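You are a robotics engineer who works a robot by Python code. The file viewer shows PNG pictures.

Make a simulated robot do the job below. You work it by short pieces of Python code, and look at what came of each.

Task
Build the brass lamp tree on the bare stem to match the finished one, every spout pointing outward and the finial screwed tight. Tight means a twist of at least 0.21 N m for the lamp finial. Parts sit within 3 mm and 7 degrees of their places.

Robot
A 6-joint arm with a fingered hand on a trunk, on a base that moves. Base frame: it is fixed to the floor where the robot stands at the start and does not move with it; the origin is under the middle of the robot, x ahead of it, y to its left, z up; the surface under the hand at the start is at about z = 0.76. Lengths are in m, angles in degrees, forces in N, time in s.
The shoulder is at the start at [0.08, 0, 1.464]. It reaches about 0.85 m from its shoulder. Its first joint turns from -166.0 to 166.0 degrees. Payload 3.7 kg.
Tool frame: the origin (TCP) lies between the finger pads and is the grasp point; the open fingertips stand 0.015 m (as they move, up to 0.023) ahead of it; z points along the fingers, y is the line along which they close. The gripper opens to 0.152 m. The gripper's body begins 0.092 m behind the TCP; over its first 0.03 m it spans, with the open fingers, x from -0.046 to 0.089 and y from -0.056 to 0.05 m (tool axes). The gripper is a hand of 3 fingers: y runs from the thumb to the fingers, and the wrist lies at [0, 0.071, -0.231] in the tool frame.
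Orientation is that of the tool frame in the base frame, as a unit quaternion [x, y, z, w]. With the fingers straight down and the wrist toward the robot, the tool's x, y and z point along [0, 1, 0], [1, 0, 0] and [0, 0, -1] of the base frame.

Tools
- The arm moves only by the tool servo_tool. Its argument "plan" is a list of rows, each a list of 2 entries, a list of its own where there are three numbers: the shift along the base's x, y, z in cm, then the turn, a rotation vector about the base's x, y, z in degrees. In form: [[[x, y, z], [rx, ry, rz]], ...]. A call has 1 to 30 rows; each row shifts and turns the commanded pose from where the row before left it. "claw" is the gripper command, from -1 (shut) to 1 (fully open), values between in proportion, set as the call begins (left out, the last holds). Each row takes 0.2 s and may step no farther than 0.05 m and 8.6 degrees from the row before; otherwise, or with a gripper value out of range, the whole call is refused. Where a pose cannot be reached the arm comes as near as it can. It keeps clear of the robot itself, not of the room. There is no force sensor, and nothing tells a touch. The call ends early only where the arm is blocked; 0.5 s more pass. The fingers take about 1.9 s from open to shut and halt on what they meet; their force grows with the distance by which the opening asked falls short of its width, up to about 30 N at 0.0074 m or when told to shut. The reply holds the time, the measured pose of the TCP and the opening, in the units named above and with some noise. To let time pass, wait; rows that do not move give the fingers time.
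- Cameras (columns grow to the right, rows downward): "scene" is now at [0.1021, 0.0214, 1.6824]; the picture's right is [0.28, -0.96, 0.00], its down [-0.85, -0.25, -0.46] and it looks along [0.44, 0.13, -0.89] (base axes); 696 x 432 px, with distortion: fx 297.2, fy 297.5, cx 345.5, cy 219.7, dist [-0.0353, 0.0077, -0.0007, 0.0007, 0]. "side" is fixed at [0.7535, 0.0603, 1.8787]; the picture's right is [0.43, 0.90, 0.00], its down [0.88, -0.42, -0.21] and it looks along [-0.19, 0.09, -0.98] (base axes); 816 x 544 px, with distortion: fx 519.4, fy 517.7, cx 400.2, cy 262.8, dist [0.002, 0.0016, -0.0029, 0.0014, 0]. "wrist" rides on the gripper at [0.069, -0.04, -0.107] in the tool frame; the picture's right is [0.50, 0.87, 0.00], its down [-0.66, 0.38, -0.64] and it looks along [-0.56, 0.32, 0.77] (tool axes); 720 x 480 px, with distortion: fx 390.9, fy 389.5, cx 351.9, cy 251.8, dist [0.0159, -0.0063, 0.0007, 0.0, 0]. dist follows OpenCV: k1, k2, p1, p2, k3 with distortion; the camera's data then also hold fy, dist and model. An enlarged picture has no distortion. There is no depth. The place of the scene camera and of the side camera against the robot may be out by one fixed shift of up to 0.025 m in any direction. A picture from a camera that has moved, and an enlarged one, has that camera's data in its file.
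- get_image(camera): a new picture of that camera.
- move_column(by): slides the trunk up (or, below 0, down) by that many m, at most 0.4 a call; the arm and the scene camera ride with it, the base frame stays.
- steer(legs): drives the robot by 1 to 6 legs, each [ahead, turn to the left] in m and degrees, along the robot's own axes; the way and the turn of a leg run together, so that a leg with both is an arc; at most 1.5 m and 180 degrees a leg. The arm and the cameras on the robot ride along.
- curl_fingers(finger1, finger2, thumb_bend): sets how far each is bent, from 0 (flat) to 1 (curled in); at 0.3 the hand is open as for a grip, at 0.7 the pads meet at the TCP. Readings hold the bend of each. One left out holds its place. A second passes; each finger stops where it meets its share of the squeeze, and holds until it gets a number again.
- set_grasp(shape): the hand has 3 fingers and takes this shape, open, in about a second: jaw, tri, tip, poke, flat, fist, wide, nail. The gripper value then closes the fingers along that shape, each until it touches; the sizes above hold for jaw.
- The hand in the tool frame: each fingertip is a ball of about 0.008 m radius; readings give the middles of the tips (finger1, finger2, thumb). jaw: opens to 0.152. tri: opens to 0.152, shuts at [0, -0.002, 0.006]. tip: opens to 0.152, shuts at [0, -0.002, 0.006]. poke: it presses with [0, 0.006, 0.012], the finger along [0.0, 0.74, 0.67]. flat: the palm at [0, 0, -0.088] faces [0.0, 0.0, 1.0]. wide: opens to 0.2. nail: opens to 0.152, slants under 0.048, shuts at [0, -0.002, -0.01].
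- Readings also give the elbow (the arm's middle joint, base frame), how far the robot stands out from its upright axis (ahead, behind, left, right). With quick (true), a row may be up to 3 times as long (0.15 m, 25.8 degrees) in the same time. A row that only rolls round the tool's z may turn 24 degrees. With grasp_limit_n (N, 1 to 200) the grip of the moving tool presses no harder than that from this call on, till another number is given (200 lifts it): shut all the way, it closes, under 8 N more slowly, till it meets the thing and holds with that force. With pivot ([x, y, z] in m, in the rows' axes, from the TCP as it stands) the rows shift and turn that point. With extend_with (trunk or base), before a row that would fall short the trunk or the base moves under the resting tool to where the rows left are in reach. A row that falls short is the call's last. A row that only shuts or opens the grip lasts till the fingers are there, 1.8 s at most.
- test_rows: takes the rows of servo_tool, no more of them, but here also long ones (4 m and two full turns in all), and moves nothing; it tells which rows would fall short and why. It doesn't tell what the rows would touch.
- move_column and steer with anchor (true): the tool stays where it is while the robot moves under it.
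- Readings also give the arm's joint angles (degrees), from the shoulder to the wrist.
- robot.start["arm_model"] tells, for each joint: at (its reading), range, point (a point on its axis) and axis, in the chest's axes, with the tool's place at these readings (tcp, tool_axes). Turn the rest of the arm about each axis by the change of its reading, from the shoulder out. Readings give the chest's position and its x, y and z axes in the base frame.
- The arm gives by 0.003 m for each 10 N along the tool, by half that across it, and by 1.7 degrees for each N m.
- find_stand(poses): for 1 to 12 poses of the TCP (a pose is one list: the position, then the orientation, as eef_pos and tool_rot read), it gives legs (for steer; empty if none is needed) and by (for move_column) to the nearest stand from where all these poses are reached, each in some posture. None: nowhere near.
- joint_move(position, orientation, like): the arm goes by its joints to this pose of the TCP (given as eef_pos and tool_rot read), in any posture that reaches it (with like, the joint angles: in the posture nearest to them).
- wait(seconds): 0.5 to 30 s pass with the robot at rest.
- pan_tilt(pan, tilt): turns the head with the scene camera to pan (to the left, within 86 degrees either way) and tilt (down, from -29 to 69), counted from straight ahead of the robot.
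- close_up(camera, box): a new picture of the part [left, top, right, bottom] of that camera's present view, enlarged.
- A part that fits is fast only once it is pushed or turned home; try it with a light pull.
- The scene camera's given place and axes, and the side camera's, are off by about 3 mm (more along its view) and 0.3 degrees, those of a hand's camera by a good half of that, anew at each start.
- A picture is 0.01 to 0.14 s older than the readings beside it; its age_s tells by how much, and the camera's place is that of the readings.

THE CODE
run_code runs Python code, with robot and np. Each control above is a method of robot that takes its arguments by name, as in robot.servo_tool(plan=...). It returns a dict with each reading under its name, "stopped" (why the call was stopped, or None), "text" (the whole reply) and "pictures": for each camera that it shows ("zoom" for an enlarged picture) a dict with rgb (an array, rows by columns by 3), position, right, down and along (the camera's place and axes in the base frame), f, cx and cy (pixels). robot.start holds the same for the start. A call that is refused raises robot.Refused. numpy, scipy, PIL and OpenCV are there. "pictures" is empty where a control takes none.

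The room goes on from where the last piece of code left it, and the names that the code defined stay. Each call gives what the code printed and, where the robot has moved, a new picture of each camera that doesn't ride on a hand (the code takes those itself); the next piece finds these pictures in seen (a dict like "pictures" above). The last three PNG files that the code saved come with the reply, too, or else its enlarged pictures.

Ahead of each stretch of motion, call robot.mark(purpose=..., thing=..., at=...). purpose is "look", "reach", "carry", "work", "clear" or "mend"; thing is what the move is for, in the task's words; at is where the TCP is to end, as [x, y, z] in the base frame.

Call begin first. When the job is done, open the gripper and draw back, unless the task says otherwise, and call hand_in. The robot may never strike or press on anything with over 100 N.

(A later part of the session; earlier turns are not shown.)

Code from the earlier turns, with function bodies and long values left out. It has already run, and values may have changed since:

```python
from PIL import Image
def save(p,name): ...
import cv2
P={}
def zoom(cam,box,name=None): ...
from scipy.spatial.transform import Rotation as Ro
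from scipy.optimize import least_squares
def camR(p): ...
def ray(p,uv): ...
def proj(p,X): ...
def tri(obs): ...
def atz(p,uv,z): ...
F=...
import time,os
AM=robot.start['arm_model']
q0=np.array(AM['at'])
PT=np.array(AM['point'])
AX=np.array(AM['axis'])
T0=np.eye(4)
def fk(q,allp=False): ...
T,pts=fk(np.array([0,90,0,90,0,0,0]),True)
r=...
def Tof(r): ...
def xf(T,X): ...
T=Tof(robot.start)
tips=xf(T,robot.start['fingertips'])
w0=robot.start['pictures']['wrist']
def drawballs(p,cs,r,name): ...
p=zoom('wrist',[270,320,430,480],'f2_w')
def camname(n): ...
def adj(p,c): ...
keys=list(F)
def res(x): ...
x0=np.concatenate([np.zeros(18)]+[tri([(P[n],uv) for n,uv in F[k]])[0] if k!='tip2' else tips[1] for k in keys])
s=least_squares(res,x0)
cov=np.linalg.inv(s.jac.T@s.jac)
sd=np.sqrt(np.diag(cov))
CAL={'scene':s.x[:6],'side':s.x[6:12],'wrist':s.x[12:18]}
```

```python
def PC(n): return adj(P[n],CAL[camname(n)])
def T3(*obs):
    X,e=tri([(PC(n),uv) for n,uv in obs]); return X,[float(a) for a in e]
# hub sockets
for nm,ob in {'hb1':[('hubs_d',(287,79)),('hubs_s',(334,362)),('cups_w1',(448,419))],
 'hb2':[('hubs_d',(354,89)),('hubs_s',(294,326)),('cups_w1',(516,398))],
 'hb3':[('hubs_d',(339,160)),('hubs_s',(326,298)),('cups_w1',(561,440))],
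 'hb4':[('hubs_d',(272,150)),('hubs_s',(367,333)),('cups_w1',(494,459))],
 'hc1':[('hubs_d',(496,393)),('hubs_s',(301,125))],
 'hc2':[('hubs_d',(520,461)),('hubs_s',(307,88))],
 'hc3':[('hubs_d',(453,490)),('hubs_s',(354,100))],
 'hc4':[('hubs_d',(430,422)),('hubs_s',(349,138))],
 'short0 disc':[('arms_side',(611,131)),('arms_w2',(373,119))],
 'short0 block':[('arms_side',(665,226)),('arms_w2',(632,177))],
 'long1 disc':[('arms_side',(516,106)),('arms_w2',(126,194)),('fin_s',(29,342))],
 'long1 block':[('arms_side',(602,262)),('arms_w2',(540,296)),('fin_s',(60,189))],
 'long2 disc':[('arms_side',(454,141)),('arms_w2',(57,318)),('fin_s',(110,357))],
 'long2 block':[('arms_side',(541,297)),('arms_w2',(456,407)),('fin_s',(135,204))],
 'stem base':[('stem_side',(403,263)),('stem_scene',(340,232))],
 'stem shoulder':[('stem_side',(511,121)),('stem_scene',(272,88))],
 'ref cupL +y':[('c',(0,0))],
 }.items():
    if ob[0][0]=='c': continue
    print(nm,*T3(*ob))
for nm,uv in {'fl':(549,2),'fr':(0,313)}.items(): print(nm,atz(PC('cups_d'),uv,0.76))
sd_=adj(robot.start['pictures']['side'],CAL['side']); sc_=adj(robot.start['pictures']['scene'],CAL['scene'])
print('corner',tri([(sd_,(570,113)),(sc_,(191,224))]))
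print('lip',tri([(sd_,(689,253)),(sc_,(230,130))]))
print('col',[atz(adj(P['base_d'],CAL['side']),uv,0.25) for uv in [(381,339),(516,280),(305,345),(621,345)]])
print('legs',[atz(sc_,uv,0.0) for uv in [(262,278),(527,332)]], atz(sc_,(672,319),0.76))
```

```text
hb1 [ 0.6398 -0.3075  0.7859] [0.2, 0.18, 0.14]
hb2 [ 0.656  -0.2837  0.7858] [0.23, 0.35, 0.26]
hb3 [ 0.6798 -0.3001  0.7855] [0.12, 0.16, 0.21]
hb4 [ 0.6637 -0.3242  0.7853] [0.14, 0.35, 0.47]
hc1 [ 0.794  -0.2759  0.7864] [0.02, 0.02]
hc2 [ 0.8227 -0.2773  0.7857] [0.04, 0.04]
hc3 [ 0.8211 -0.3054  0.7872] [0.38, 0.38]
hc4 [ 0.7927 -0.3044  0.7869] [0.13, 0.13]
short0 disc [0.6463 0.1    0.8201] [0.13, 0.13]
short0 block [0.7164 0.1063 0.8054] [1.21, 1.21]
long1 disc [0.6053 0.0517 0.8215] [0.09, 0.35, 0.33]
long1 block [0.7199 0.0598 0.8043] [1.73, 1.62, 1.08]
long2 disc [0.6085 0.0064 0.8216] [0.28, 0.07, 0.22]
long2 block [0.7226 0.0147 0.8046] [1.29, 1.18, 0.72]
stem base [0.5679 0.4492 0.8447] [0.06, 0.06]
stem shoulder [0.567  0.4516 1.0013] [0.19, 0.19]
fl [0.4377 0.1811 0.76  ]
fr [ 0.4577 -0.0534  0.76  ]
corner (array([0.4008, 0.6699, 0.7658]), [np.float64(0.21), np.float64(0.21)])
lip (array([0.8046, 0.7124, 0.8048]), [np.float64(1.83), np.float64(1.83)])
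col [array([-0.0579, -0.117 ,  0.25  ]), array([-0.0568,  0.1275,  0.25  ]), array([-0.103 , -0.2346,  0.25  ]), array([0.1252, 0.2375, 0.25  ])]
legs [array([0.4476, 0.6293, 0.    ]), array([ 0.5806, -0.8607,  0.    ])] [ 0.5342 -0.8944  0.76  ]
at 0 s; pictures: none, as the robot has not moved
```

```python
lib=r'''
import numpy as np, cv2
from scipy.spatial.transform import Rotation as Ro
from scipy.optimize import least_squares
from scipy.ndimage import map_coordinates, gaussian_filter
from PIL import Image
def Rz(a): return Ro.from_euler('z',a,degrees=True).as_matrix()
def Ry(a): return Ro.from_euler('y',a,degrees=True).as_matrix()
def Rx(a): return Ro.from_euler('x',a,degrees=True).as_matrix()
def mk(R,p):
    T=np.eye(4);T[:3,:3]=R;T[:3,3]=p;return T
def tr(*p): return mk(np.eye(3),np.ravel(p))
inv=np.linalg.inv
RD=np.array([[0,1,0],[1,0,0],[0,0,-1.]])
def down(yaw): return Rz(yaw)@RD
def wrap(a,m=360): return (a+m/2)%m-m/2
WOFF=np.array([0,0.0706,-0.2306])
LO=np.array([-164,-66,2,-164,-115,-172.]);HI=np.array([164,124,147,164,55,172.])
_R0=np.array([[0,0.7661,0.6428],[1,0,0],[0,0.6428,-0.7661]])
def ik(T,base,h):
    """base=(x,y,heading), h chest height; list of 6-joint solutions (limits not checked) and stretch"""
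    Rb=Rz(base[2]);R=Rb.T@T[:3,:3];W=Rb.T@(T[:3,3]+T[:3,:3]@WOFF-np.array([base[0],base[1],h]))-np.array([0.0799,0,0])
    az=np.degrees(np.arctan2(W[1],W[0]));rho=np.hypot(W[0],W[1]);D=np.linalg.norm(W)
    a=np.hypot(0.3412,0.035);b=np.hypot(0.2617,0.035);al=np.degrees(np.arctan2(0.035,0.3412));be=np.degrees(np.arctan2(0.035,0.2617))
    c=(D*D-a*a-b*b)/(2*a*b)
    if abs(c)>1: return [],D
    g=np.degrees(np.arccos(c));q4=g+al+be
    q2=np.degrees(np.arctan2(rho,-W[2]))-np.degrees(np.arctan2(b*np.sin(np.radians(g)),a+b*c))-al
    R3=Rz(az)@Ry(-(q2+q4))
    M=R3.T@R@_R0.T
    e=Ro.from_matrix(M).as_euler('ZYZ',degrees=True)
    out=[]
    for s in ((e[0],e[1],e[2]),(wrap(e[0]+180),-e[1],wrap(e[2]+180))):
        out.append(np.array([-az,q2,q4,-s[0],-s[1],-s[2]]))
    return out,D
def margin(q): return np.min(np.minimum(q-LO,HI-q))
'''
open('lib.py','w').write(lib); exec(lib)
print(ik(Tof(robot.start),(0,0,0),1.464))
for q in ([10,30,0,60,20,-50,40],[-40,10,0,100,-70,30,-120]):
    T=fk(np.array(q,float)); print(q,ik(T,(0,0,0),0))
```

```text
([array([ -28.5495,   70.2493,   17.1277,   21.2216, -121.9352,   34.2333]), array([ -28.5495,   70.2493,   17.1277, -158.7784,  121.9352, -145.7667])], np.float64(0.6067172900124076))
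[10, 30, 0, 60, 20, -50, 40] ([array([ 10.0038,  30.0233,  59.936 ,  20.0209, -49.9641,  39.981 ]), array([  10.0038,   30.0233,   59.936 , -159.9791,   49.9641, -140.019 ])], np.float64(0.5586743225727391))
[-40, 10, 0, 100, -70, 30, -120] ([array([-40.0066,   9.9756, 100.0395, 109.992 , -29.9947,  60.0222]), array([ -40.0066,    9.9756,  100.0395,  -70.008 ,   29.9947, -119.9778])], np.float64(0.4452034996970106))
at 0 s; pictures: none, as the robot has not moved
```

```python
lib2=r'''
def circ(T,r,z,n=72,a0=0,a1=360):
    t=np.radians(np.linspace(a0,a1,n,endpoint=(a1-a0)<360))
    Pp=np.stack([r*np.cos(t),r*np.sin(t),z+0*t],1);D=np.stack([-np.sin(t),np.cos(t),0*t],1)
    return xf(T,Pp),D@T[:3,:3].T
def camaz(T,p):
    c=xf(inv(T),p['position'])[0];return np.degrees(np.arctan2(c[1],c[0]))
def arc(T,r,z,p,half=75,n=30,far=False):
    a=camaz(T,p)+(180 if far else 0);return circ(T,r,z,n,a-half,a+half)
def seg(T,a,b,n=6,m=0.15):
    a=np.array(a,float);b=np.array(b,float);t=np.linspace(m,1-m,n)[:,None];d=(b-a)/np.linalg.norm(b-a)
    return xf(T,a+t*(b-a)),np.tile(T[:3,:3]@d,(n,1))
def sq(T,w,z,n=5,m=0.2,w2=None):
    h=w/2;g=h if w2 is None else w2/2;c=[(h,g,z),(-h,g,z),(-h,-g,z),(h,-g,z)]
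    return cat([seg(T,c[i],c[(i+1)%4],n,m) for i in range(4)])
def cat(L): return np.concatenate([l[0] for l in L]),np.concatenate([l[1] for l in L])
def sil(T,r0,z0,r1,z1,p,n=6,m=0.12,sides=(1,-1)):
    c=xf(inv(T),p['position'])[0];rho=np.hypot(c[0],c[1]);a=np.arctan2(c[1],c[0])
    k=(r1-r0)/(z1-z0);ca=np.clip((r0+k*(c[2]-z0))/rho,-0.999,0.999);d=np.arccos(ca);L=[]
    for s in sides:
        u=np.array([np.cos(a+s*d),np.sin(a+s*d),0]);L.append(seg(T,u*r0+[0,0,z0],u*r1+[0,0,z1],n,m))
    return cat(L)
def tube(T,a,b,r,p,n=6,m=0.15,sides=(1,-1)):
    a=np.array(a,float);b=np.array(b,float);d=b-a;L=np.linalg.norm(d);d/=L
    x=np.cross([0,1,0],d);x/=np.linalg.norm(x)
    return sil(T@mk(np.stack([x,np.cross(d,x),d],1),a),r,0,r,L,p,n,m,sides)
def _pn(p,X,D):
    u=proj(p,X);v=proj(p,X+1e-4*D)-u;v/=np.linalg.norm(v,axis=1)[:,None]+1e-12
    return u,np.stack([-v[:,1],v[:,0]],1)
def _sm(p):
    if '_sm' not in p: p['_sm']=gaussian_filter(np.sqrt(p['rgb'].astype(np.float32)+8)*16,(0.8,0.8,0))
    return p['_sm']
def findedge(p,u,n,w):
    im=_sm(p);s=np.arange(-w-1,w+1.01,0.5);t=np.stack([n[:,1],-n[:,0]],1);V=0
    for k in(-1.5,0,1.5):
        Q=u[:,None,:]+s[None,:,None]*n[:,None,:]+k*t[:,None,:]
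        V=V+np.stack([map_coordinates(im[...,c],[Q[...,1],Q[...,0]],order=1,mode='nearest') for c in range(3)],-1)/3
    G=np.linalg.norm(V[:,2:]-V[:,:-2],axis=-1);s=s[1:-1]
    pk=np.zeros_like(G,bool);pk[:,1:-1]=(G[:,1:-1]>=G[:,:-2])&(G[:,1:-1]>=G[:,2:])
    Sc=np.sqrt(G)*np.exp(-0.5*(s/(0.7*w))**2)*pk;i=np.clip(Sc.argmax(1),1,len(s)-2);k=np.arange(len(u))
    a,b,c=G[k,i-1],G[k,i],G[k,i+1];off=np.clip(0.5*(a-c)/(a-2*b+c-1e-9),-1,1)*0.5
    H,W=im.shape[:2];ok=(u[:,0]>2)&(u[:,0]<W-3)&(u[:,1]>2)&(u[:,1]<H-3)&(Sc.max(1)>0)
    if 'mask' in p: ok&=p['mask'][np.clip(u[:,1].astype(int),0,H-1),np.clip(u[:,0].astype(int),0,W-1)]
    return s[i]+off,np.clip((b-2.5)/7,0,1)*ok
def efit(model,x0,pics,ws=(8,5,3,2),prior=None,scale=None,verbose=True,camf=None,fs=0.7):
    """model(x,p)->(X,D). prior: sigmas about x0 (or callable)."""
    x=np.array(x0,float);x00=x.copy()
    cf=(lambda x,p:p) if camf is None else camf
    for w in ws:
        tg=[]
        for p in pics:
            _sm(p);q=cf(x,p);u,n=_pn(q,*model(x,q));d,wt=findedge(p,u,n,w);tg.append((u+d[:,None]*n,n,wt))
        def f(y):
            o=[]
            for p,(e,n,wt) in zip(pics,tg):
                q=cf(y,p);o.append(((proj(q,model(y,q)[0])-e)*n).sum(1)*np.sqrt(wt))
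            r=np.concatenate(o);c=max(fs,w/4)
            r=np.sign(r)*c*np.sqrt(np.log1p((r/c)**2))
            if prior is None: return r
            return np.concatenate([r,prior(y) if callable(prior) else (y-x00)/np.array(prior)])
        s=least_squares(f,x,x_scale='jac',diff_step=None,max_nfev=25);x=s.x
    sd=np.sqrt(np.diag(np.linalg.pinv(s.jac.T@s.jac)))
    st=[]
    for p,(e,n,wt) in zip(pics,tg):
        q=cf(x,p);r=((proj(q,model(x,q)[0])-e)*n).sum(1);g=wt>0.2
        st.append('%d/%d med %.2f'%(g.sum(),len(g),np.median(abs(r[g])) if g.any() else -1))
    if verbose: print('  fit',st)
    return x,sd
def over(p,X,crop=True,size=480,pad=25,col=(255,0,0)):
    u=proj(p,X);im=p['rgb'];H,W=im.shape[:2]
    if crop:
        l,t=np.maximum(u.min(0)-pad,0).astype(int);r,b=np.minimum(u.max(0)+pad,[W,H]).astype(int)
        if r-l<10 or b-t<10: l,t,r,b=0,0,W,H
    else: l,t,r,b=0,0,W,H
    k=min(size/(b-t),1.5*size/(r-l));im=cv2.resize(im[t:b,l:r],None,fx=k,fy=k,interpolation=cv2.INTER_CUBIC)
    for a in (u-[l,t]+0.5)*k-0.5:
        if abs(a).max()<5000: cv2.circle(im,(int(a[0]*16),int(a[1]*16)),18,col,-1,cv2.LINE_AA,4)
    return im
def sheet(ims,name,maxw=1500):
    rows=[[]];w=0
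    for i in ims:
        if w+i.shape[1]>maxw and rows[-1]: rows.append([]);w=0
        rows[-1].append(i);w+=i.shape[1]
    W=max(sum(i.shape[1] for i in r) for r in rows);out=[]
    for r in rows:
        h=max(i.shape[0] for i in r);a=np.concatenate([np.pad(i,((0,h-i.shape[0]),(0,0),(0,0))) for i in r],1)
        out.append(np.pad(a,((0,0),(0,W-a.shape[1]),(0,0))))
    Image.fromarray(np.concatenate(out)).save(name)
def show(model,x,pics,name='o.png',size=400,camf=None):
    cf=(lambda x,p:p) if camf is None else camf
    sheet([over(cf(x,p),model(x,cf(x,p))[0],size=size) for p in pics],name)
'''
open('lib2.py','w').write(lib2); exec(lib2)
mm=0.001
def hubm(T,p,R,H,rs,ws,wc,off):
    L=[circ(T,R,0),arc(T,R,-H,p,70),sq(T,wc,0)]
    for k in range(4): L.append(sq(T@mk(Rz(off+90*k),[0,0,0])@tr(rs,0,0),ws,0,4))
    return cat(L)
def m(x,p): return hubm(mk(Rz(x[3]),x[:3]*mm),p,*(x[4:]*mm),0)
pics=[PC('hubs_d'),PC('hubs_s'),PC('cups_w1')]
x,sd=efit(m,[659.8,-303.8,785.6,10.5,32,22,20.5,8,12.5],pics,ws=(6,4,3,2)); print(x,sd); xb=x
show(m,x,pics,'a.png')
def m(x,p): return hubm(mk(Rz(x[3]),x[:3]*mm),p,*(x[4:]*mm),45)
pics=[PC('hubs_d'),PC('hubs_s')]
x,sd=efit(m,[807.7,-290.7,786.5,-3,32,22,20.5,8,12.5],pics,ws=(6,4,3,2)); print(x,sd); xc=x
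show(m,x,pics,'b.png')
```

```text
fit ['183/186 med 0.30', '181/186 med 0.65', '162/186 med 0.45']
[ 659.5672 -303.9572  785.449    10.8614   29.3266   24.0941   20.2296    8.1944   12.1069] [0.0362 0.0574 0.08   0.1555 0.0409 0.2589 0.0551 0.079  0.1428]
  fit ['185/186 med 0.15', '186/186 med 0.16']
[ 807.5133 -291.0422  786.3069   -2.498    29.3784   21.0679   20.2216    8.2092   12.1265] [0.0504 0.0545 0.1336 0.1856 0.0422 0.2418 0.0655 0.0936 0.1633]
at 0 s; pictures: a.png, b.png
```

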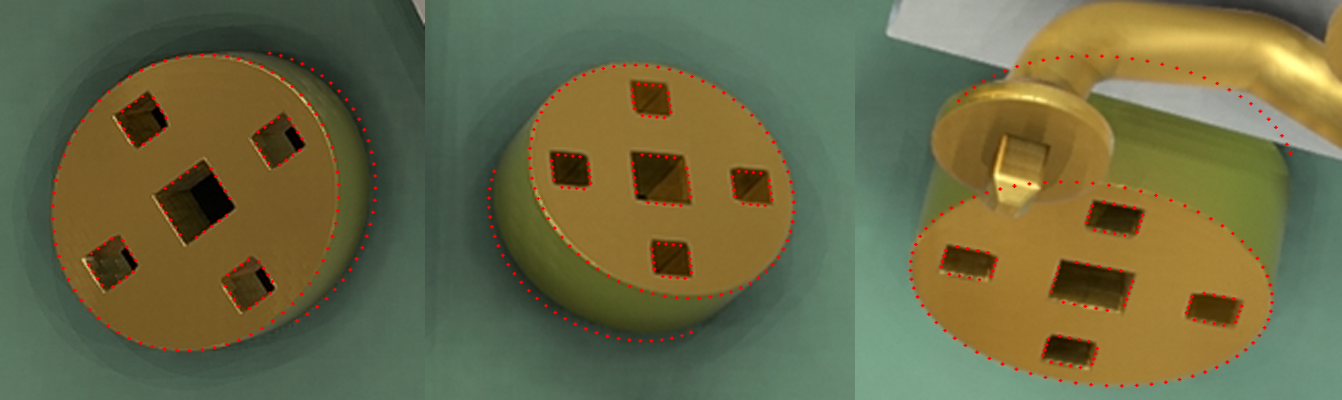

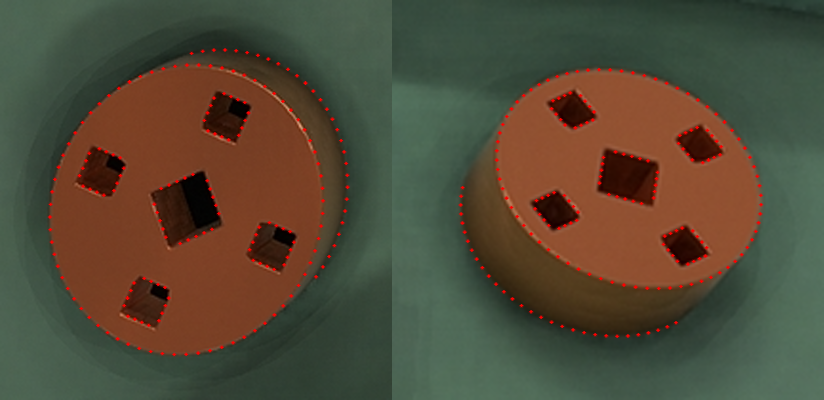

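```python
def onplane(p,uv,T):
    o,d=ray(p,uv);Ti=inv(T);o=xf(Ti,o)[0];d=Ti[:3,:3]@d;return o-d*o[1]/d[1]
TL=mk(Rz(184.3),[0.7199,0.0602,0.7895]); TS=mk(Rz(184.3),[0.7164,0.1053,0.7895])
p=PC('arms_w2')
print([ (onplane(p,uv,TL)*1000).round(1)[[0,2]].tolist() for uv in [(520,284),(443,286),(255,171),(165,150),(135,158),(126,194),(127,222),(541,296)]])
print([ (onplane(p,uv,TS)*1000).round(1)[[0,2]].tolist() for uv in [(608,166),(572,172),(540,162),(455,92),(410,76),(385,82),(373,119),(372,148)]])
zoom('wrist',[345,212,420,262],'arm0_w')
zoom('wrist',[365,240,405,297],'blk_w')
zoom('wrist',[285,228,335,285],'dsc_w')
```

```text
[[4.5, 11.1], [28.0, 23.3], [81.3, 5.1], [105.8, 10.0], [113.4, 17.3], [114.6, 32.0], [113.5, 42.0], [-1.7, 12.8]]
[[4.5, 12.5], [15.7, 21.0], [24.8, 22.0], [47.5, 6.6], [60.0, 7.4], [66.9, 14.0], [70.5, 30.8], [70.9, 42.1]]
at 0 s; pictures: arm0_w.png, blk_w.png, dsc_w.png
```

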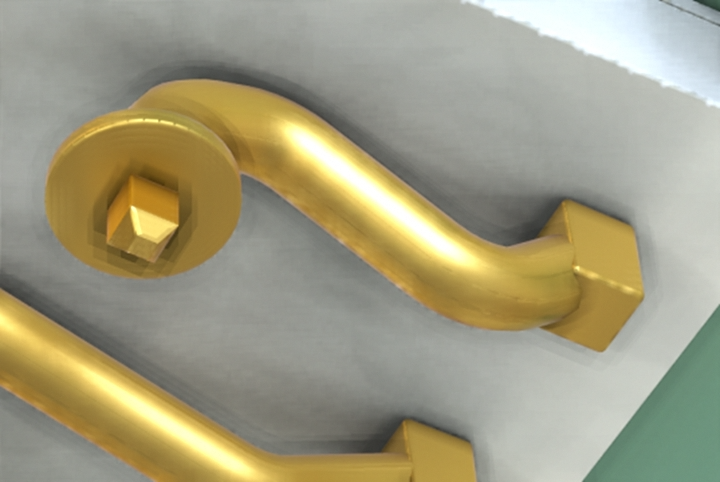

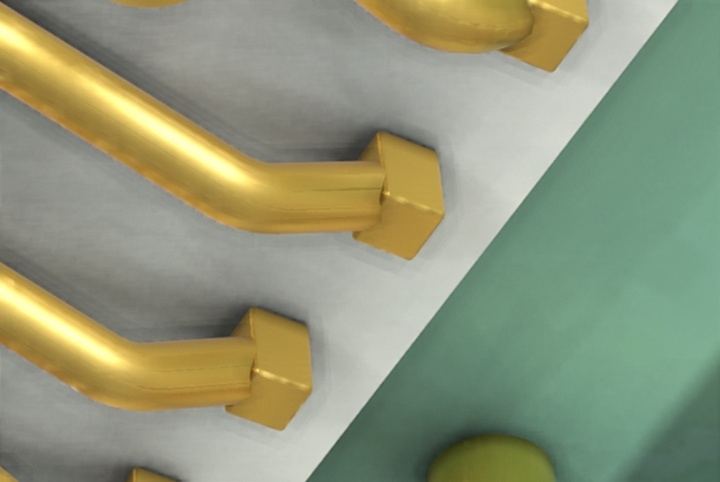

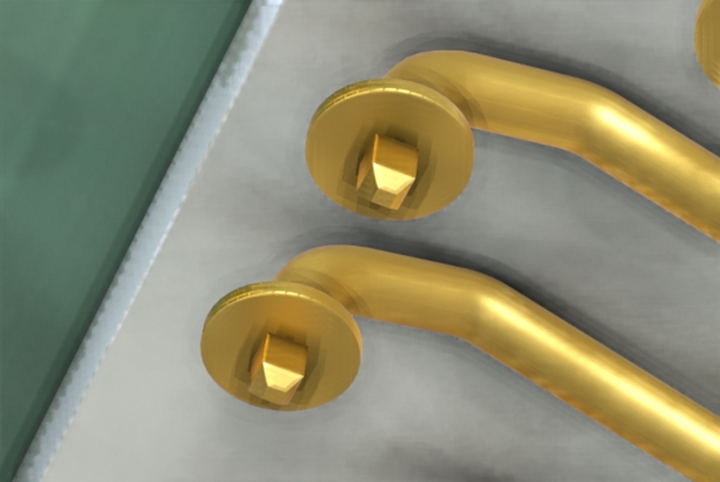

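```python
def cam_now(cam):
    return adj(robot.get_image(camera=cam)['pictures'][cam],CAL[cam])
SIZE={'side':(816,544),'scene':(696,432),'wrist':(720,480)}
def zoom_at(cam,X,margin=0.15,full=None,maxz=6):
    """enlarged picture (calibrated) holding the points X"""
    full=full if full is not None else cam_now(cam)
    u=proj(full,X);lo=u.min(0);hi=u.max(0);c=(lo+hi)/2;W,H=SIZE[cam]
    k=max(((hi-lo)*(1+2*margin)/[W,H]).max(),1/maxz);k=min(k,1);h=np.array([W,H])*k/2
    c=np.clip(c,h,np.array([W,H])-h)
    box=[float(v) for v in np.concatenate([c-h,c+h]).clip(0,[W,H,W,H])]
    p=robot.close_up(camera=cam,box=box)['pictures']['zoom'];q=adj(p,CAL[cam]);q['cam']=cam;q['raw']={k:v for k,v in p.items() if k!='rgb'}
    return q
full={c:cam_now(c) for c in SIZE}
cup_px=[((398,239),(398,256)),((412,276),(421,291)),((357,262),(346,274)),((449,329),(461,338)),((289,308),(305,298)),((234,336),(218,341)),((193,363),(203,378)),((294,454),(310,444))]
ZT=0.765
def cupm(T,p,Ro_,Ri,band,rt,hw,full=True):
    L=[circ(T,Ro_,0,60,25,335),circ(T,Ri,0,60,15,345)]
    a=np.sqrt(Ro_**2-hw**2)
    L+=[seg(T,(a,hw,0),(rt,0,0.0),6,0.15),seg(T,(a,-hw,0),(rt,0,0.0),6,0.15)]
    return cat(L)
CUP=[];ims=[];cup_pics=[]
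for i,(c,t) in enumerate(cup_px):
    X=atz(full['side'],c,0.795);Y=atz(full['side'],t,0.795);yaw=np.degrees(np.arctan2(*(Y-X)[1::-1]))
    pics=[zoom_at('side',X,full=full['side']),zoom_at('wrist',X,full=full['wrist'])]
    if i>=4: pics.append(zoom_at('scene',X,full=full['scene']))
    if i==7: pics.pop(1)
    cup_pics.append(pics)
    def m(x,p): return cupm(mk(Rz(x[3]),x[:3]*mm),p,*(x[4:6]*mm),0,*(x[6:]*mm))
    x,sd=efit(m,list(X*1000)+[yaw,23.5,20.5,38,8],pics,ws=(12,8,5,3,2),prior=[5,5,5,10,1,1,2,1]); print(i,x.round(2)); CUP.append(x)
    ims+=[over(p,m(x,p)[0],size=230) for p in pics]
sheet(ims,'a.png')
```

```text
fit ['132/132 med 1.07', '129/132 med 0.16']
0 [505.56 176.05 794.74 -25.81  23.65  20.65  38.47   8.53]
  fit ['131/132 med 0.59', '129/132 med 0.21']
1 [593.01 168.75 795.08   4.71  23.64  20.63  38.1    8.55]
  fit ['132/132 med 0.84', '131/132 med 0.25']
2 [513.76  76.71 794.73 -68.62  23.64  20.65  39.13   8.33]
  fit ['129/132 med 0.31', '125/132 med 0.23']
3 [726.6  188.29 795.1   21.67  23.63  20.65  32.87   6.48]
  fit ['128/132 med 0.70', '129/132 med 0.17', '129/132 med 0.28']
4 [540.95 -93.68 794.8   92.54  23.66  20.62  37.82   8.51]
  fit ['109/132 med 0.63', '93/132 med 0.55', '123/132 med 0.85']
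5 [ 547.24 -220.2   794.62  -98.59   22.24   22.23   37.53    8.28]
  fit ['131/132 med 0.29', '124/132 med 0.19', '130/132 med 0.91']
6 [ 560.43 -317.98  794.42   13.36   23.65   20.65   38.24    8.47]
  fit ['129/132 med 0.09', '130/132 med 0.13']
7 [ 814.47 -200.47  795.83  100.25   23.65   20.61   37.29    8.33]
at 0 s; pictures: a.png
```

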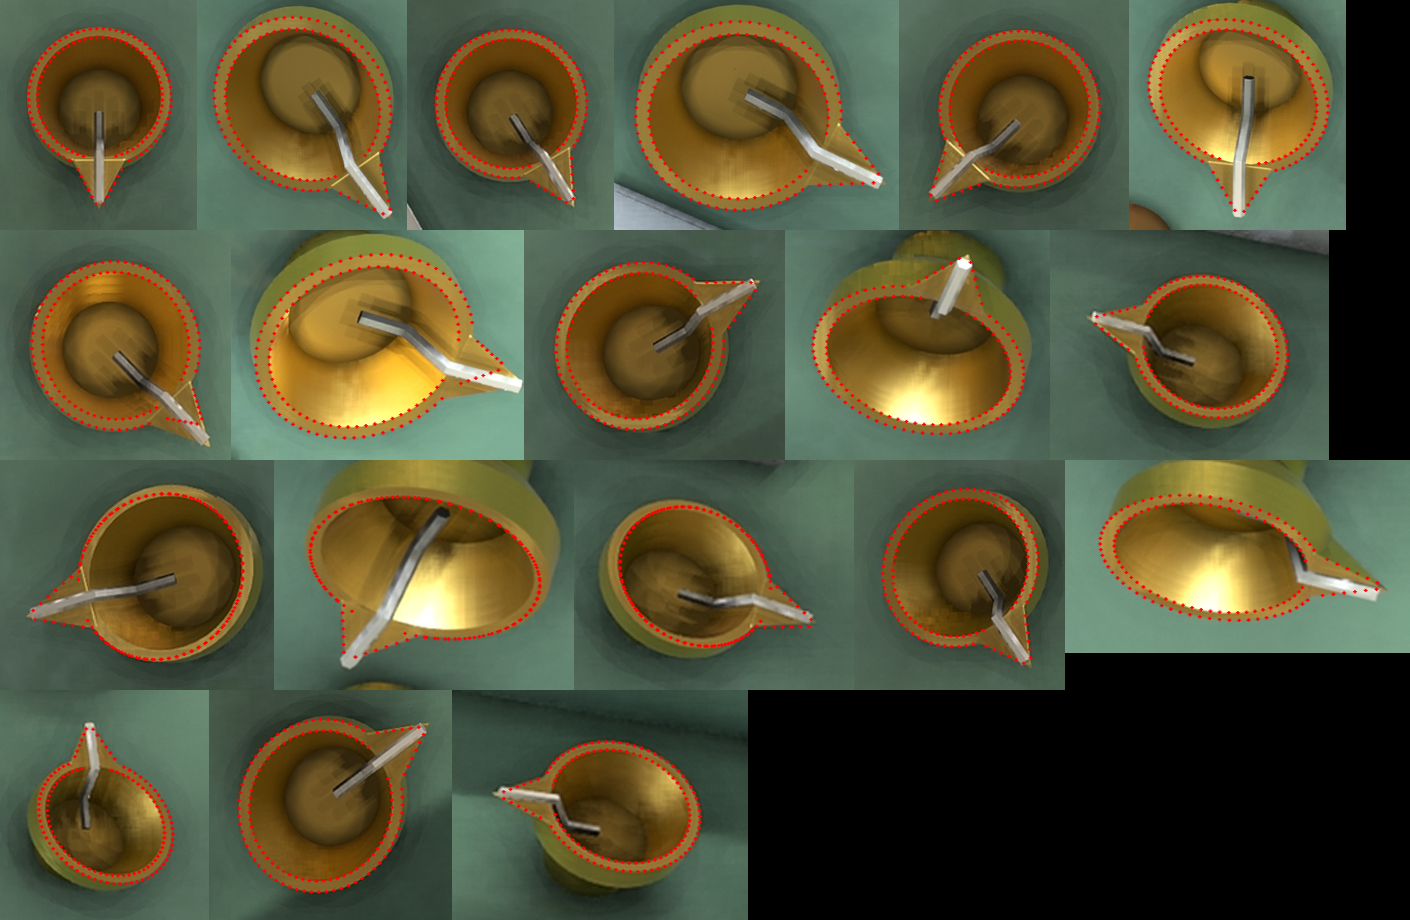

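```python
def cupm(T,p,Ro_=23.65*mm,Ri=20.65*mm,rt=38*mm,hw=8.5*mm,zt=2*mm,wk=1.3*mm):
    L=[circ(T,Ro_,0,60,25,335),circ(T,Ri,0,60,15,345)]
    a=np.sqrt(Ro_**2-hw**2)
    L+=[seg(T,(a,hw,0),(rt,0,zt),8,0.15),seg(T,(a,-hw,0),(rt,0,zt),8,0.15)]
    return cat(L)
allp=[]
for i,ps in enumerate(cup_pics):
    for p in ps:
        q=dict(p['raw']);q['rgb']=p['rgb'];q['cam']=p['cam'];q['obj']=i;allp.append(q)
for n,o in [('hubs_d',8),('hubs_s',8),('cups_w1',8),('hubs_d',9),('hubs_s',9)]:
    q=dict(P[n]);q['cam']=camname(n);q['obj']=o;allp.append(q)
ci={'scene':0,'side':6,'wrist':12}
def camf(x,p): return adj(p,x[ci[p['cam']]:ci[p['cam']]+6]*mm)
def m(x,p):
    o=p['obj'];a=x[26+3*o:29+3*o]
    if o<8: return cupm(mk(Rz(a[2]),np.array([a[0],a[1],x[18]])*mm),p,*(x[20:25]*mm))
    T=mk(Rz(a[2]),np.array([a[0],a[1],x[19]])*mm);L=[circ(T,x[25]*mm,0),sq(T,12.3*mm,0)]
    for k in range(4): L.append(sq(T@mk(Rz((o-8)*45+90*k),[0,0,0])@tr(20.2*mm,0,0),8.3*mm,0,4))
    return cat(L)
x0=np.concatenate([CAL['scene']*1000,CAL['side']*1000,CAL['wrist']*1000,[795,786,23.65,20.65,38.5,8.5,1,29.35]]+[c[[0,1,3]] for c in CUP]+[xb[[0,1,3]],xc[[0,1,3]]])
def pri(x):
    e=(proj(adj(P['tip_d'],x[6:12]*mm),tips[1])[0]-(275,392))/15
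    st=[]
    for k in ('stem','rtip'):
        X,ee=tri([(adj(P[n],x[ci[camname(n)]:ci[camname(n)]+6]*mm),uv) for n,uv in F[k]])
        (o1,d1),(o2,d2)=[ray(adj(P[n],x[ci[camname(n)]:ci[camname(n)]+6]*mm),uv) for n,uv in F[k]];c=np.cross(d1,d2)
        st.append((o1-o2)@c/np.linalg.norm(c)/0.0003)
    return np.concatenate([x[:3]/15,x[3:6]/5,x[6:9]/15,x[9:12]/5,x[12:15]/1.7,x[15:18]/3,e,st])
t=time.time();x,sd=efit(m,x0,allp,ws=(8,4,2),prior=pri,camf=camf);print(time.time()-t)
print(x[:18].reshape(3,6),sd[:18].reshape(3,6),x[18:26],x[26:].reshape(-1,3),sep='\n')
CAL={k:x[i:i+6]*mm for k,i in ci.items()}; xj=x
full={c:cam_now(c) for c in SIZE}
```

```text
fit ['136/136 med 0.08', '133/136 med 0.11', '136/136 med 0.09', '132/136 med 0.10', '136/136 med 0.06', '135/136 med 0.11', '136/136 med 0.10', '133/136 med 0.17', '134/136 med 0.06', '133/136 med 0.12', '135/136 med 0.09', '134/136 med 0.09', '130/136 med 0.11', '133/136 med 0.14', '134/136 med 0.09', '128/136 med 0.17', '134/136 med 0.16', '132/136 med 0.07', '135/136 med 0.09', '156/156 med 0.16', '156/156 med 0.19', '150/156 med 0.40', '156/156 med 0.16', '156/156 med 0.14']
41.92000150680542
[[17.3159  1.925   0.9764  0.557   1.984   5.6464]
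 [10.6344  0.0428 -0.7829 -2.1657  0.7462 -2.6191]
 [-0.3093  0.916   0.1804  1.2741 -0.9917 -1.1356]]
[[1.7152 1.852  1.9552 0.8409 0.6132 2.2728]
 [1.9304 1.7182 2.0952 0.8856 1.2567 2.264 ]
 [1.3256 1.2998 1.6474 0.2467 0.5139 2.2595]]
[794.4308 785.23    23.6787  20.6621  38.657    8.4358   0.9377  29.3828]
[[ 505.4937  176.0905  -25.5483]
 [ 593.1615  168.6674    4.855 ]
 [ 513.7592   76.6926  -68.4612]
 [ 727.0621  188.2252   16.5865]
 [ 540.9823  -93.9674   92.5765]
 [ 547.1593 -218.5697  -97.8724]
 [ 560.4549 -318.0003   13.707 ]
 [ 814.7688 -200.9867  100.9345]
 [ 659.6518 -304.1607   10.8424]
 [ 807.6504 -291.5477   -2.5406]]
at 0 s; pictures: none, as the robot has not moved
```

```python
a=zoom_at('side',np.array([[0.567,0.451,1.0]]),full=full['side'],maxz=14);b=zoom_at('scene',np.array([[0.567,0.451,1.0]]),full=full['scene'],maxz=14)
c=zoom_at('side',np.array([[0.567,0.451,0.85]]),full=full['side'],maxz=12);d=zoom_at('scene',np.array([[0.567,0.451,0.85]]),full=full['scene'],maxz=12)
sheet([a['rgb'],b['rgb'],c['rgb'],d['rgb']],'a.png',maxw=1600)
stem_pics=[a,b,c,d]
```

```text
at 0 s; pictures: a.png
```

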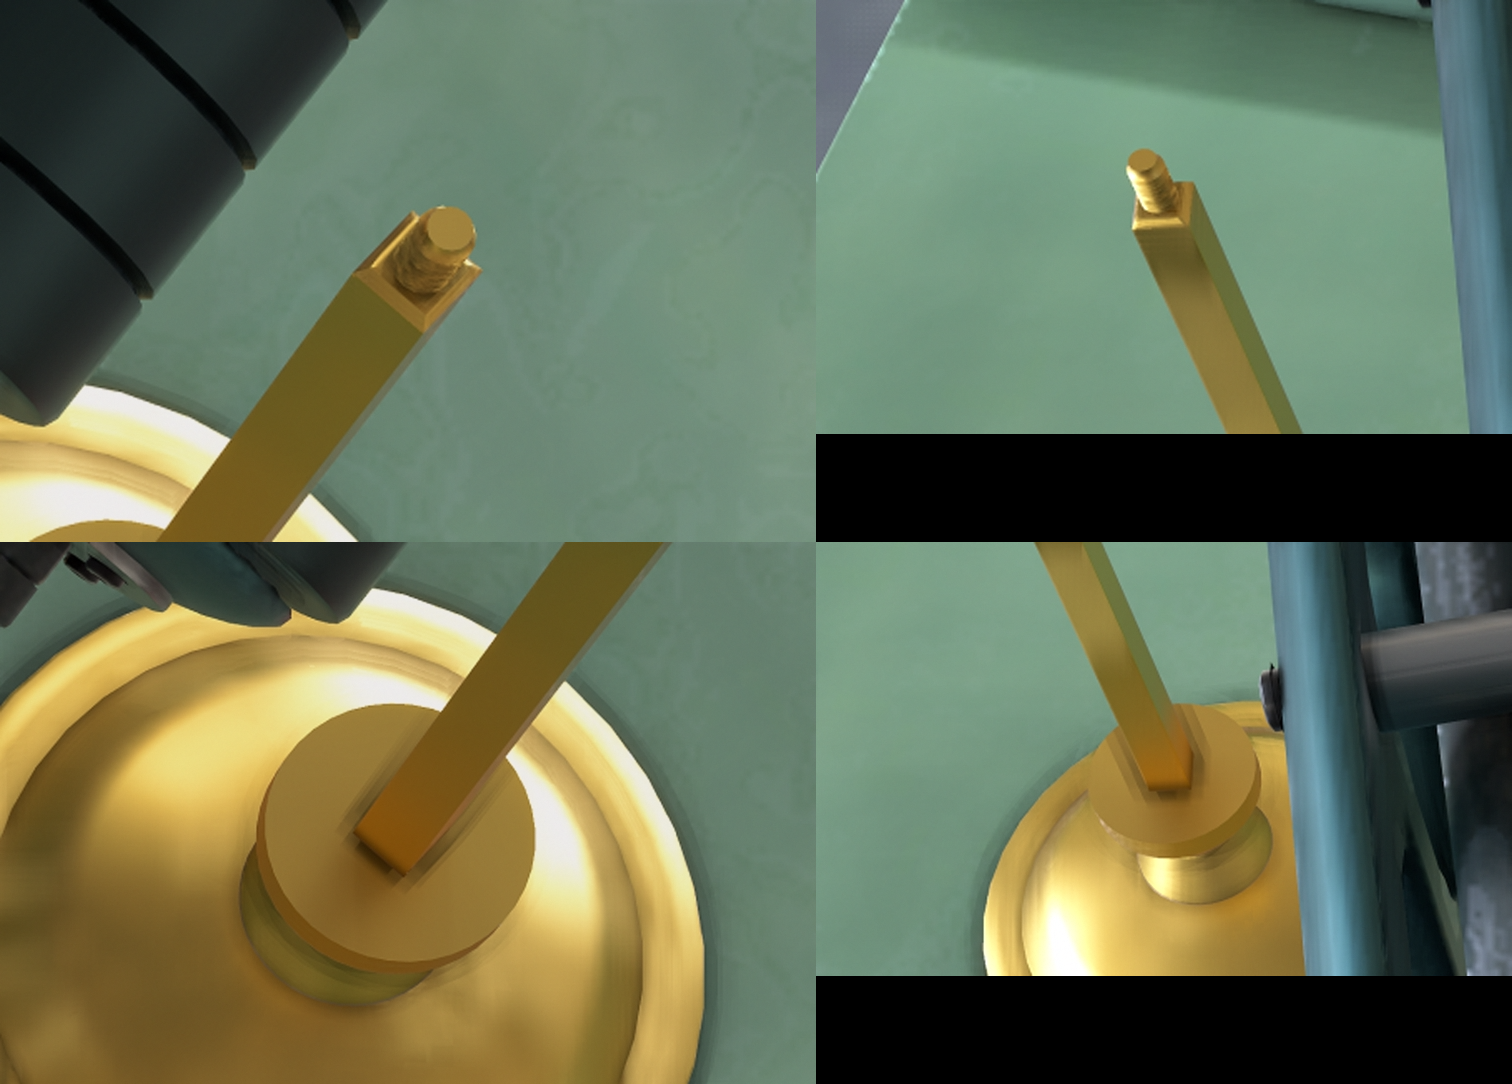

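```python
a,b,c,d=stem_pics
print(tri([(a,(450,228)),(b,(1144-816,161))]))
print(tri([(a,(354,277)),(b,(1189-816,227))]),tri([(a,(423,333)),(b,(1196-816,186))]))
print(tri([(c,(400,832-542)),(d,(1172-816,773-542))]))
def stemm(T,p,w=12*mm,H=156*mm,Hs=171*mm,rs=4*mm,rst=3*mm,rc=22*mm,parts='all',zlo=0.004):
    c=xf(inv(T),p['position'])[0];h=w/2;L=[]
    cs=[(h,h),(-h,h),(-h,-h),(h,-h)];ns=[(0,1),(-1,0),(0,-1),(1,0)]
    vis=[(c[0]*n[0]+c[1]*n[1])>0.012 for n in ns]
    vis=p.setdefault('_vis',vis)
    for i in range(4):
        if vis[i] or vis[i-1]: L.append(seg(T,cs[i]+(zlo,),cs[i]+(H-0.002,),24,0.02))
        L.append(seg(T,cs[i]+(H-0.001,),cs[(i+1)%4]+(H-0.001,),4,0.15)) if vis[i] else None
    L+=[circ(T,rst,Hs,16),sil(T,rs,H+0.005,rs,Hs-0.001,p,4)]
    if parts=='all': L.append(arc(T,rc,0,p,130,50))
    return cat(L)
def m(x,p): return stemm(mk(Rz(x[3]),x[:3]*mm),p,*(x[4:]*mm))
X=tri([(a,(450,228)),(b,(1144-816,161))])[0]*1000
A=tri([(a,(354,277)),(b,(1189-816,227))])[0];B=tri([(a,(423,333)),(b,(1196-816,186))])[0]
yaw=np.degrees(np.arctan2(*(B-A)[1::-1]));print(yaw)
x,sd=efit(m,[X[0],X[1],X[2]-171,yaw,12,156,171,4,3,23],stem_pics,ws=(12,8,5,3),prior=[3,3,3,5,.5,3,3,.5,.5,2]);print(x,sd);xs=x
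show(m,x,stem_pics,'a.png')
```

```text
(array([0.5681, 0.4509, 1.017 ]), [np.float64(0.04), np.float64(0.04)])
(array([0.565 , 0.4438, 1.0017]), [np.float64(0.24), np.float64(0.24)]) (array([0.5756, 0.4477, 1.0015]), [np.float64(0.2), np.float64(0.2)])
(array([0.5678, 0.4511, 0.842 ]), [np.float64(0.12), np.float64(0.12)])
20.221326346262124
  fit ['79/154 med 0.55', '64/154 med 0.34', '113/154 med 0.47', '86/154 med 0.49']
[567.8606 451.1096 841.981   20.3122  11.7679 160.7953 174.7959   3.9029   3.0263  23.6944] [0.0187 0.027  0.1214 0.1944 0.0325 0.1902 0.1795 0.0492 0.0503 0.0338]
at 0 s; pictures: a.png
```

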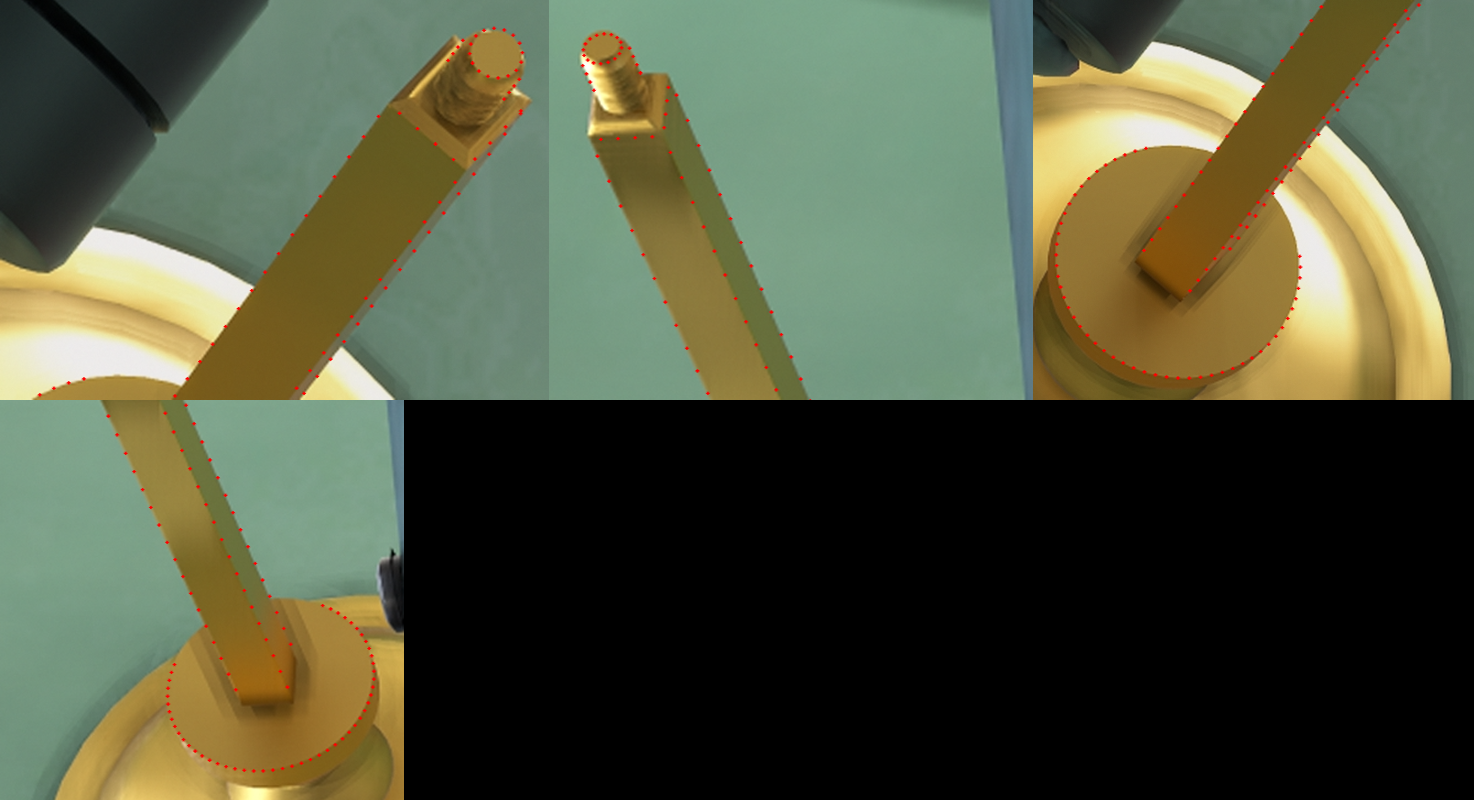

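```python
def armm(T,p,g,parts=('block','tube','disc','peg')):
    # g (mm): L,zd,rd,bx,by,hb,rt,x0z,x1,z1,x2,z2,x3,z3,wp,hp1,wp2,hp2
    L_,zd,rd,bx,by,hb,rt,z0,x1,z1,x2,z2,x3,z3,wp,h1,wp2,h2=np.array(g)*mm;L=[]
    c=xf(inv(T),p['position'])[0];sy=p.setdefault('_sy',1 if c[1]>0 else -1)
    if 'block' in parts:
        a,b=bx/2,by/2
        L+=[seg(T,(-a,-b,hb),(-a,b,hb),6),seg(T,(-a,b,hb),(a,b,hb),6),seg(T,(-a,-b,hb),(a,-b,hb),6)]
        if p.setdefault('_side',abs(c[1])>0.2*abs(c[2])): L+=[seg(T,(-a,sy*b,0),(a,sy*b,0),5),seg(T,(-a,sy*b,0),(-a,sy*b,hb),5)]
    if 'tube' in parts:
        A=np.array([0,0,z0]);B=np.array([x1,0,z1]);C=np.array([x2,0,z2]);D=np.array([x3,0,z3])
        L+=[tube(T,A+0.4*(B-A),B,rt,p,4),tube(T,B,C,rt,p,12,0.1)]
        if g[0]>100: L+=[tube(T,C,C+0.7*(D-C),rt,p,4)]
    if 'disc' in parts: L.append(circ(T@tr(L_,0,0),rd,zd,48))
    if 'peg' in parts: L.append(sq(T@tr(L_,0,0),wp2,zd+h2,2,0.3))
    return cat(L)
GL=np.array([114.5,31.5,12,12,12,15,5.3,9,27,23,82,5.5,106,10,7.4,7,3.5,12.])
GS=np.array([70.3,31.5,12,12,12,15,5.3,9,20,23,50,5.5,64,9,7.4,7,3.5,12.])
arm_px=[((611,131),'S'),((516,106),'L'),((454,141),'L'),((425,236),'S'),((362,271),'S'),((266,246),'L'),((233,344),'S'),((138,319),'L')]
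A0=[];arm_pics=[]
for i,(uv,k) in enumerate(arm_px):
    g=GL if k=='L' else GS
    X=atz(PC('arms_side'),uv,0.821);T=mk(Rz(184.3),X)@tr(-g[0]*mm,0,-g[1]*mm);A0.append(T[:3,3]*1000)
    pts=xf(T,np.array([[-10,0,0],[-10,0,20],[g[0]+14,0,30],[g[0],14,45],[g[0],-14,0]])*mm)
    for cam in ['side','wrist']+(['scene'] if i>0 else []):
        if cam=='wrist' and i>5: continue
        p=zoom_at(cam,pts,full=full[cam]);p['obj']=i;arm_pics.append(p)
print(np.array(A0))
def G(x,i): return x[:18] if arm_px[i][1]=='L' else np.concatenate([x[18:19],x[1:8],x[19:23],[64,9],x[14:18]])
def m(x,p):
    i=p['obj'];a=x[24+3*i:27+3*i]
    return armm(mk(Rz(a[2]),np.array([a[0],a[1],x[23]])*mm),p,G(x,i))
x0=np.concatenate([GL,GS[[0,8,9,10,11]],[789.5]]+[[a[0],a[1],184.3] for a in A0])
t=time.time();x,sd=efit(m,x0,arm_pics,ws=(8,5,3,2),prior=[2]*24+[2,2,2]*8);print(time.time()-t)
print(x[:18].round(2),sd[:18].round(2),x[18:24].round(2),x[24:].reshape(-1,3).round(2),sep='\n');xa=x
show(m,x,[p for p in arm_pics if p['obj'] in(0,1,4)],'a.png',size=330)
```

```text
[[ 717.1415  105.2715  789.5   ]
 [ 719.8301   60.2555  789.5   ]
 [ 722.9933   14.7139  789.5   ]
 [ 725.9861  -30.3584  789.5   ]
 [ 728.608   -75.3671  789.5   ]
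 [ 731.7662 -120.7151  789.5   ]
 [ 734.6615 -166.6576  789.5   ]
 [ 738.4763 -211.3009  789.5   ]]
  fit ['105/106 med 0.41', '108/116 med 0.40', '113/114 med 0.39', '118/124 med 0.29', '107/114 med 0.35', '114/114 med 0.41', '122/124 med 0.31', '106/114 med 0.34', '103/106 med 0.27', '111/116 med 0.41', '97/106 med 0.24', '105/106 med 0.33', '112/116 med 0.53', '99/106 med 0.34', '114/114 med 0.21', '119/124 med 0.32', '116/124 med 0.32', '116/116 med 0.31', '112/116 med 0.46', '122/124 med 0.30', '121/124 med 0.35']
78.0832736492157
[114.3   32.58  12.74  10.16  11.71  16.56   5.81   9.04  29.48  23.65  81.88   5.44 105.99  10.11   7.4    7.     3.03   9.91]
[0.47 0.11 0.02 0.94 0.06 0.1  0.01 0.41 0.51 0.13 0.59 0.15 1.96 0.49 2.   2.   0.08 0.1 ]
[ 70.32  19.26  22.86  49.98   5.51 789.18]
[[ 716.36  104.51  183.67]
 [ 719.58   59.37  183.98]
 [ 722.57   14.01  183.96]
 [ 725.42  -31.39  183.76]
 [ 728.31  -76.66  183.71]
 [ 731.54 -121.93  183.94]
 [ 734.4  -167.34  183.66]
 [ 737.6  -212.56  183.91]]
at 0 s; pictures: a.png
```

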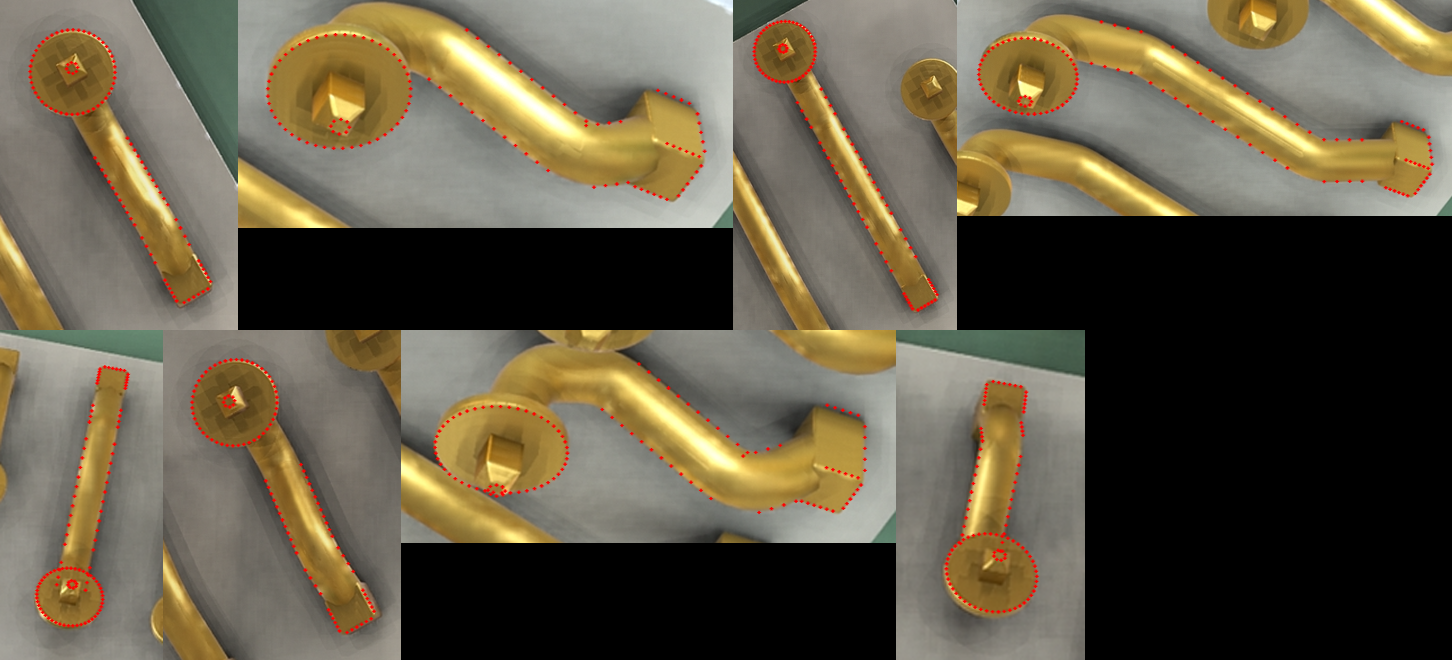

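```python
for k in ['fin','bal','slv','rtip']: print(k,*tri([(PC(n),uv) for n,uv in F[k]]))
def prof(p,X,pts):
    # radius/height of silhouette points about a vertical axis through X
    out=[]
    for uv in pts:
        o,d=ray(p,uv);t=((X-o)[:2]@d[:2])/(d[:2]@d[:2]);Q=o+t*d;out.append((round(1000*np.hypot(*(Q-X)[:2]),1),round(1000*Q[2],1)))
    return np.array(out).tolist()
Xf=tri([(PC(n),uv) for n,uv in F['fin']])[0];Xb=tri([(PC(n),uv) for n,uv in F['bal']])[0];Xs=tri([(PC(n),uv) for n,uv in F['slv']])[0]
print('fin',prof(PC('fin_w'),Xf,[(376,38),(456,36),(371,88),(476,82),(371,110),(481,108),(402,150),(460,150)]))
print('bal',prof(PC('fin_w'),Xb,[(286,195),(362,192),(289,250),(366,245),(275,293),(387,290),(293,335),(377,330),(298,410),(383,408),(308,410),(371,408)]))
print('slv',prof(PC('cups_w2'),Xs,[(257,340),(153,305),(108,412),(222,437),(123,415),(209,432)]))
for nm,ob in {'L+y':[('tree_s2',(118,83))],'L-x':[('tree_s2',(437,377))]}.items(): pass
pc=zoom('side',[0,380,220,544],'c_d'); ps=zoom('scene',[500,150,680,290],'a_s')
for nm,a,b in [('L+y rim',(522,241),(186,180)),('L+y tip',(587,205),(149,170)),('L-x rim',(192,143),(357,336)),('L-x tip',(166,82),(365,373)),('U rim',(220,236),(357,197)),('U tip',(251,153),(330,215)),('U2 rim',(330,481),(337,76)),('U2 tip',(400,507),(300,46))]:
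    print(nm,*tri([(PC('c_d'),a),(PC('a_s'),b)]))
a=zoom_at('wrist',np.array([Xf,Xf-[0,0,0.065]]),full=full['wrist'],maxz=10);b=zoom_at('scene',np.array([Xf,Xf-[0,0,0.065]]),full=full['scene'],maxz=12)
sheet([a['rgb'],b['rgb']],'a.png')
```

```text
fin [ 0.7953 -0.0174  0.8276] [np.float64(0.4), np.float64(0.32), np.float64(0.14)]
bal [ 0.8112 -0.0951  0.8469] [np.float64(0.22), np.float64(0.39), np.float64(0.21)]
slv [ 0.5052 -0.0057  0.7989] [np.float64(0.27), np.float64(0.22), np.float64(0.24)]
rtip [ 0.7046 -0.5356  1.0688] [np.float64(0.15), np.float64(0.15)]
fin [[12.6, 763.7], [11.8, 766.7], [15.7, 784.0], [15.7, 786.3], [16.4, 792.7], [15.9, 796.7], [8.6, 808.9], [8.1, 811.3]]
bal [[12.3, 764.7], [12.8, 765.5], [12.4, 787.2], [12.5, 787.2], [17.7, 803.9], [17.7, 805.4], [12.8, 819.9], [13.4, 820.0], [12.6, 846.8], [12.9, 847.9], [9.6, 847.0], [9.3, 847.5]]
slv [[12.1, 760.2], [12.3, 762.0], [12.1, 802.7], [12.2, 797.2], [9.0, 801.7], [9.2, 797.0]]
L+y rim [ 0.6946 -0.4029  0.9264] [np.float64(0.32), np.float64(0.32)]
L+y tip [ 0.6927 -0.3649  0.9303] [np.float64(0.88), np.float64(0.88)]
L-x rim [ 0.5702 -0.5457  0.9286] [np.float64(0.6), np.float64(0.6)]
L-x tip [ 0.5342 -0.547   0.9316] [np.float64(0.77), np.float64(0.77)]
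U rim [ 0.638  -0.4792  1.0324] [np.float64(0.55), np.float64(0.55)]
U tip [ 0.6092 -0.4515  1.038 ] [np.float64(0.15), np.float64(0.15)]
U2 rim [ 0.7626 -0.4692  1.0329] [np.float64(1.9), np.float64(1.9)]
U2 tip [ 0.7873 -0.4405  1.0348] [np.float64(0.06), np.float64(0.06)]
at 0 s; pictures: c_d.png, a_s.png, a.png
```

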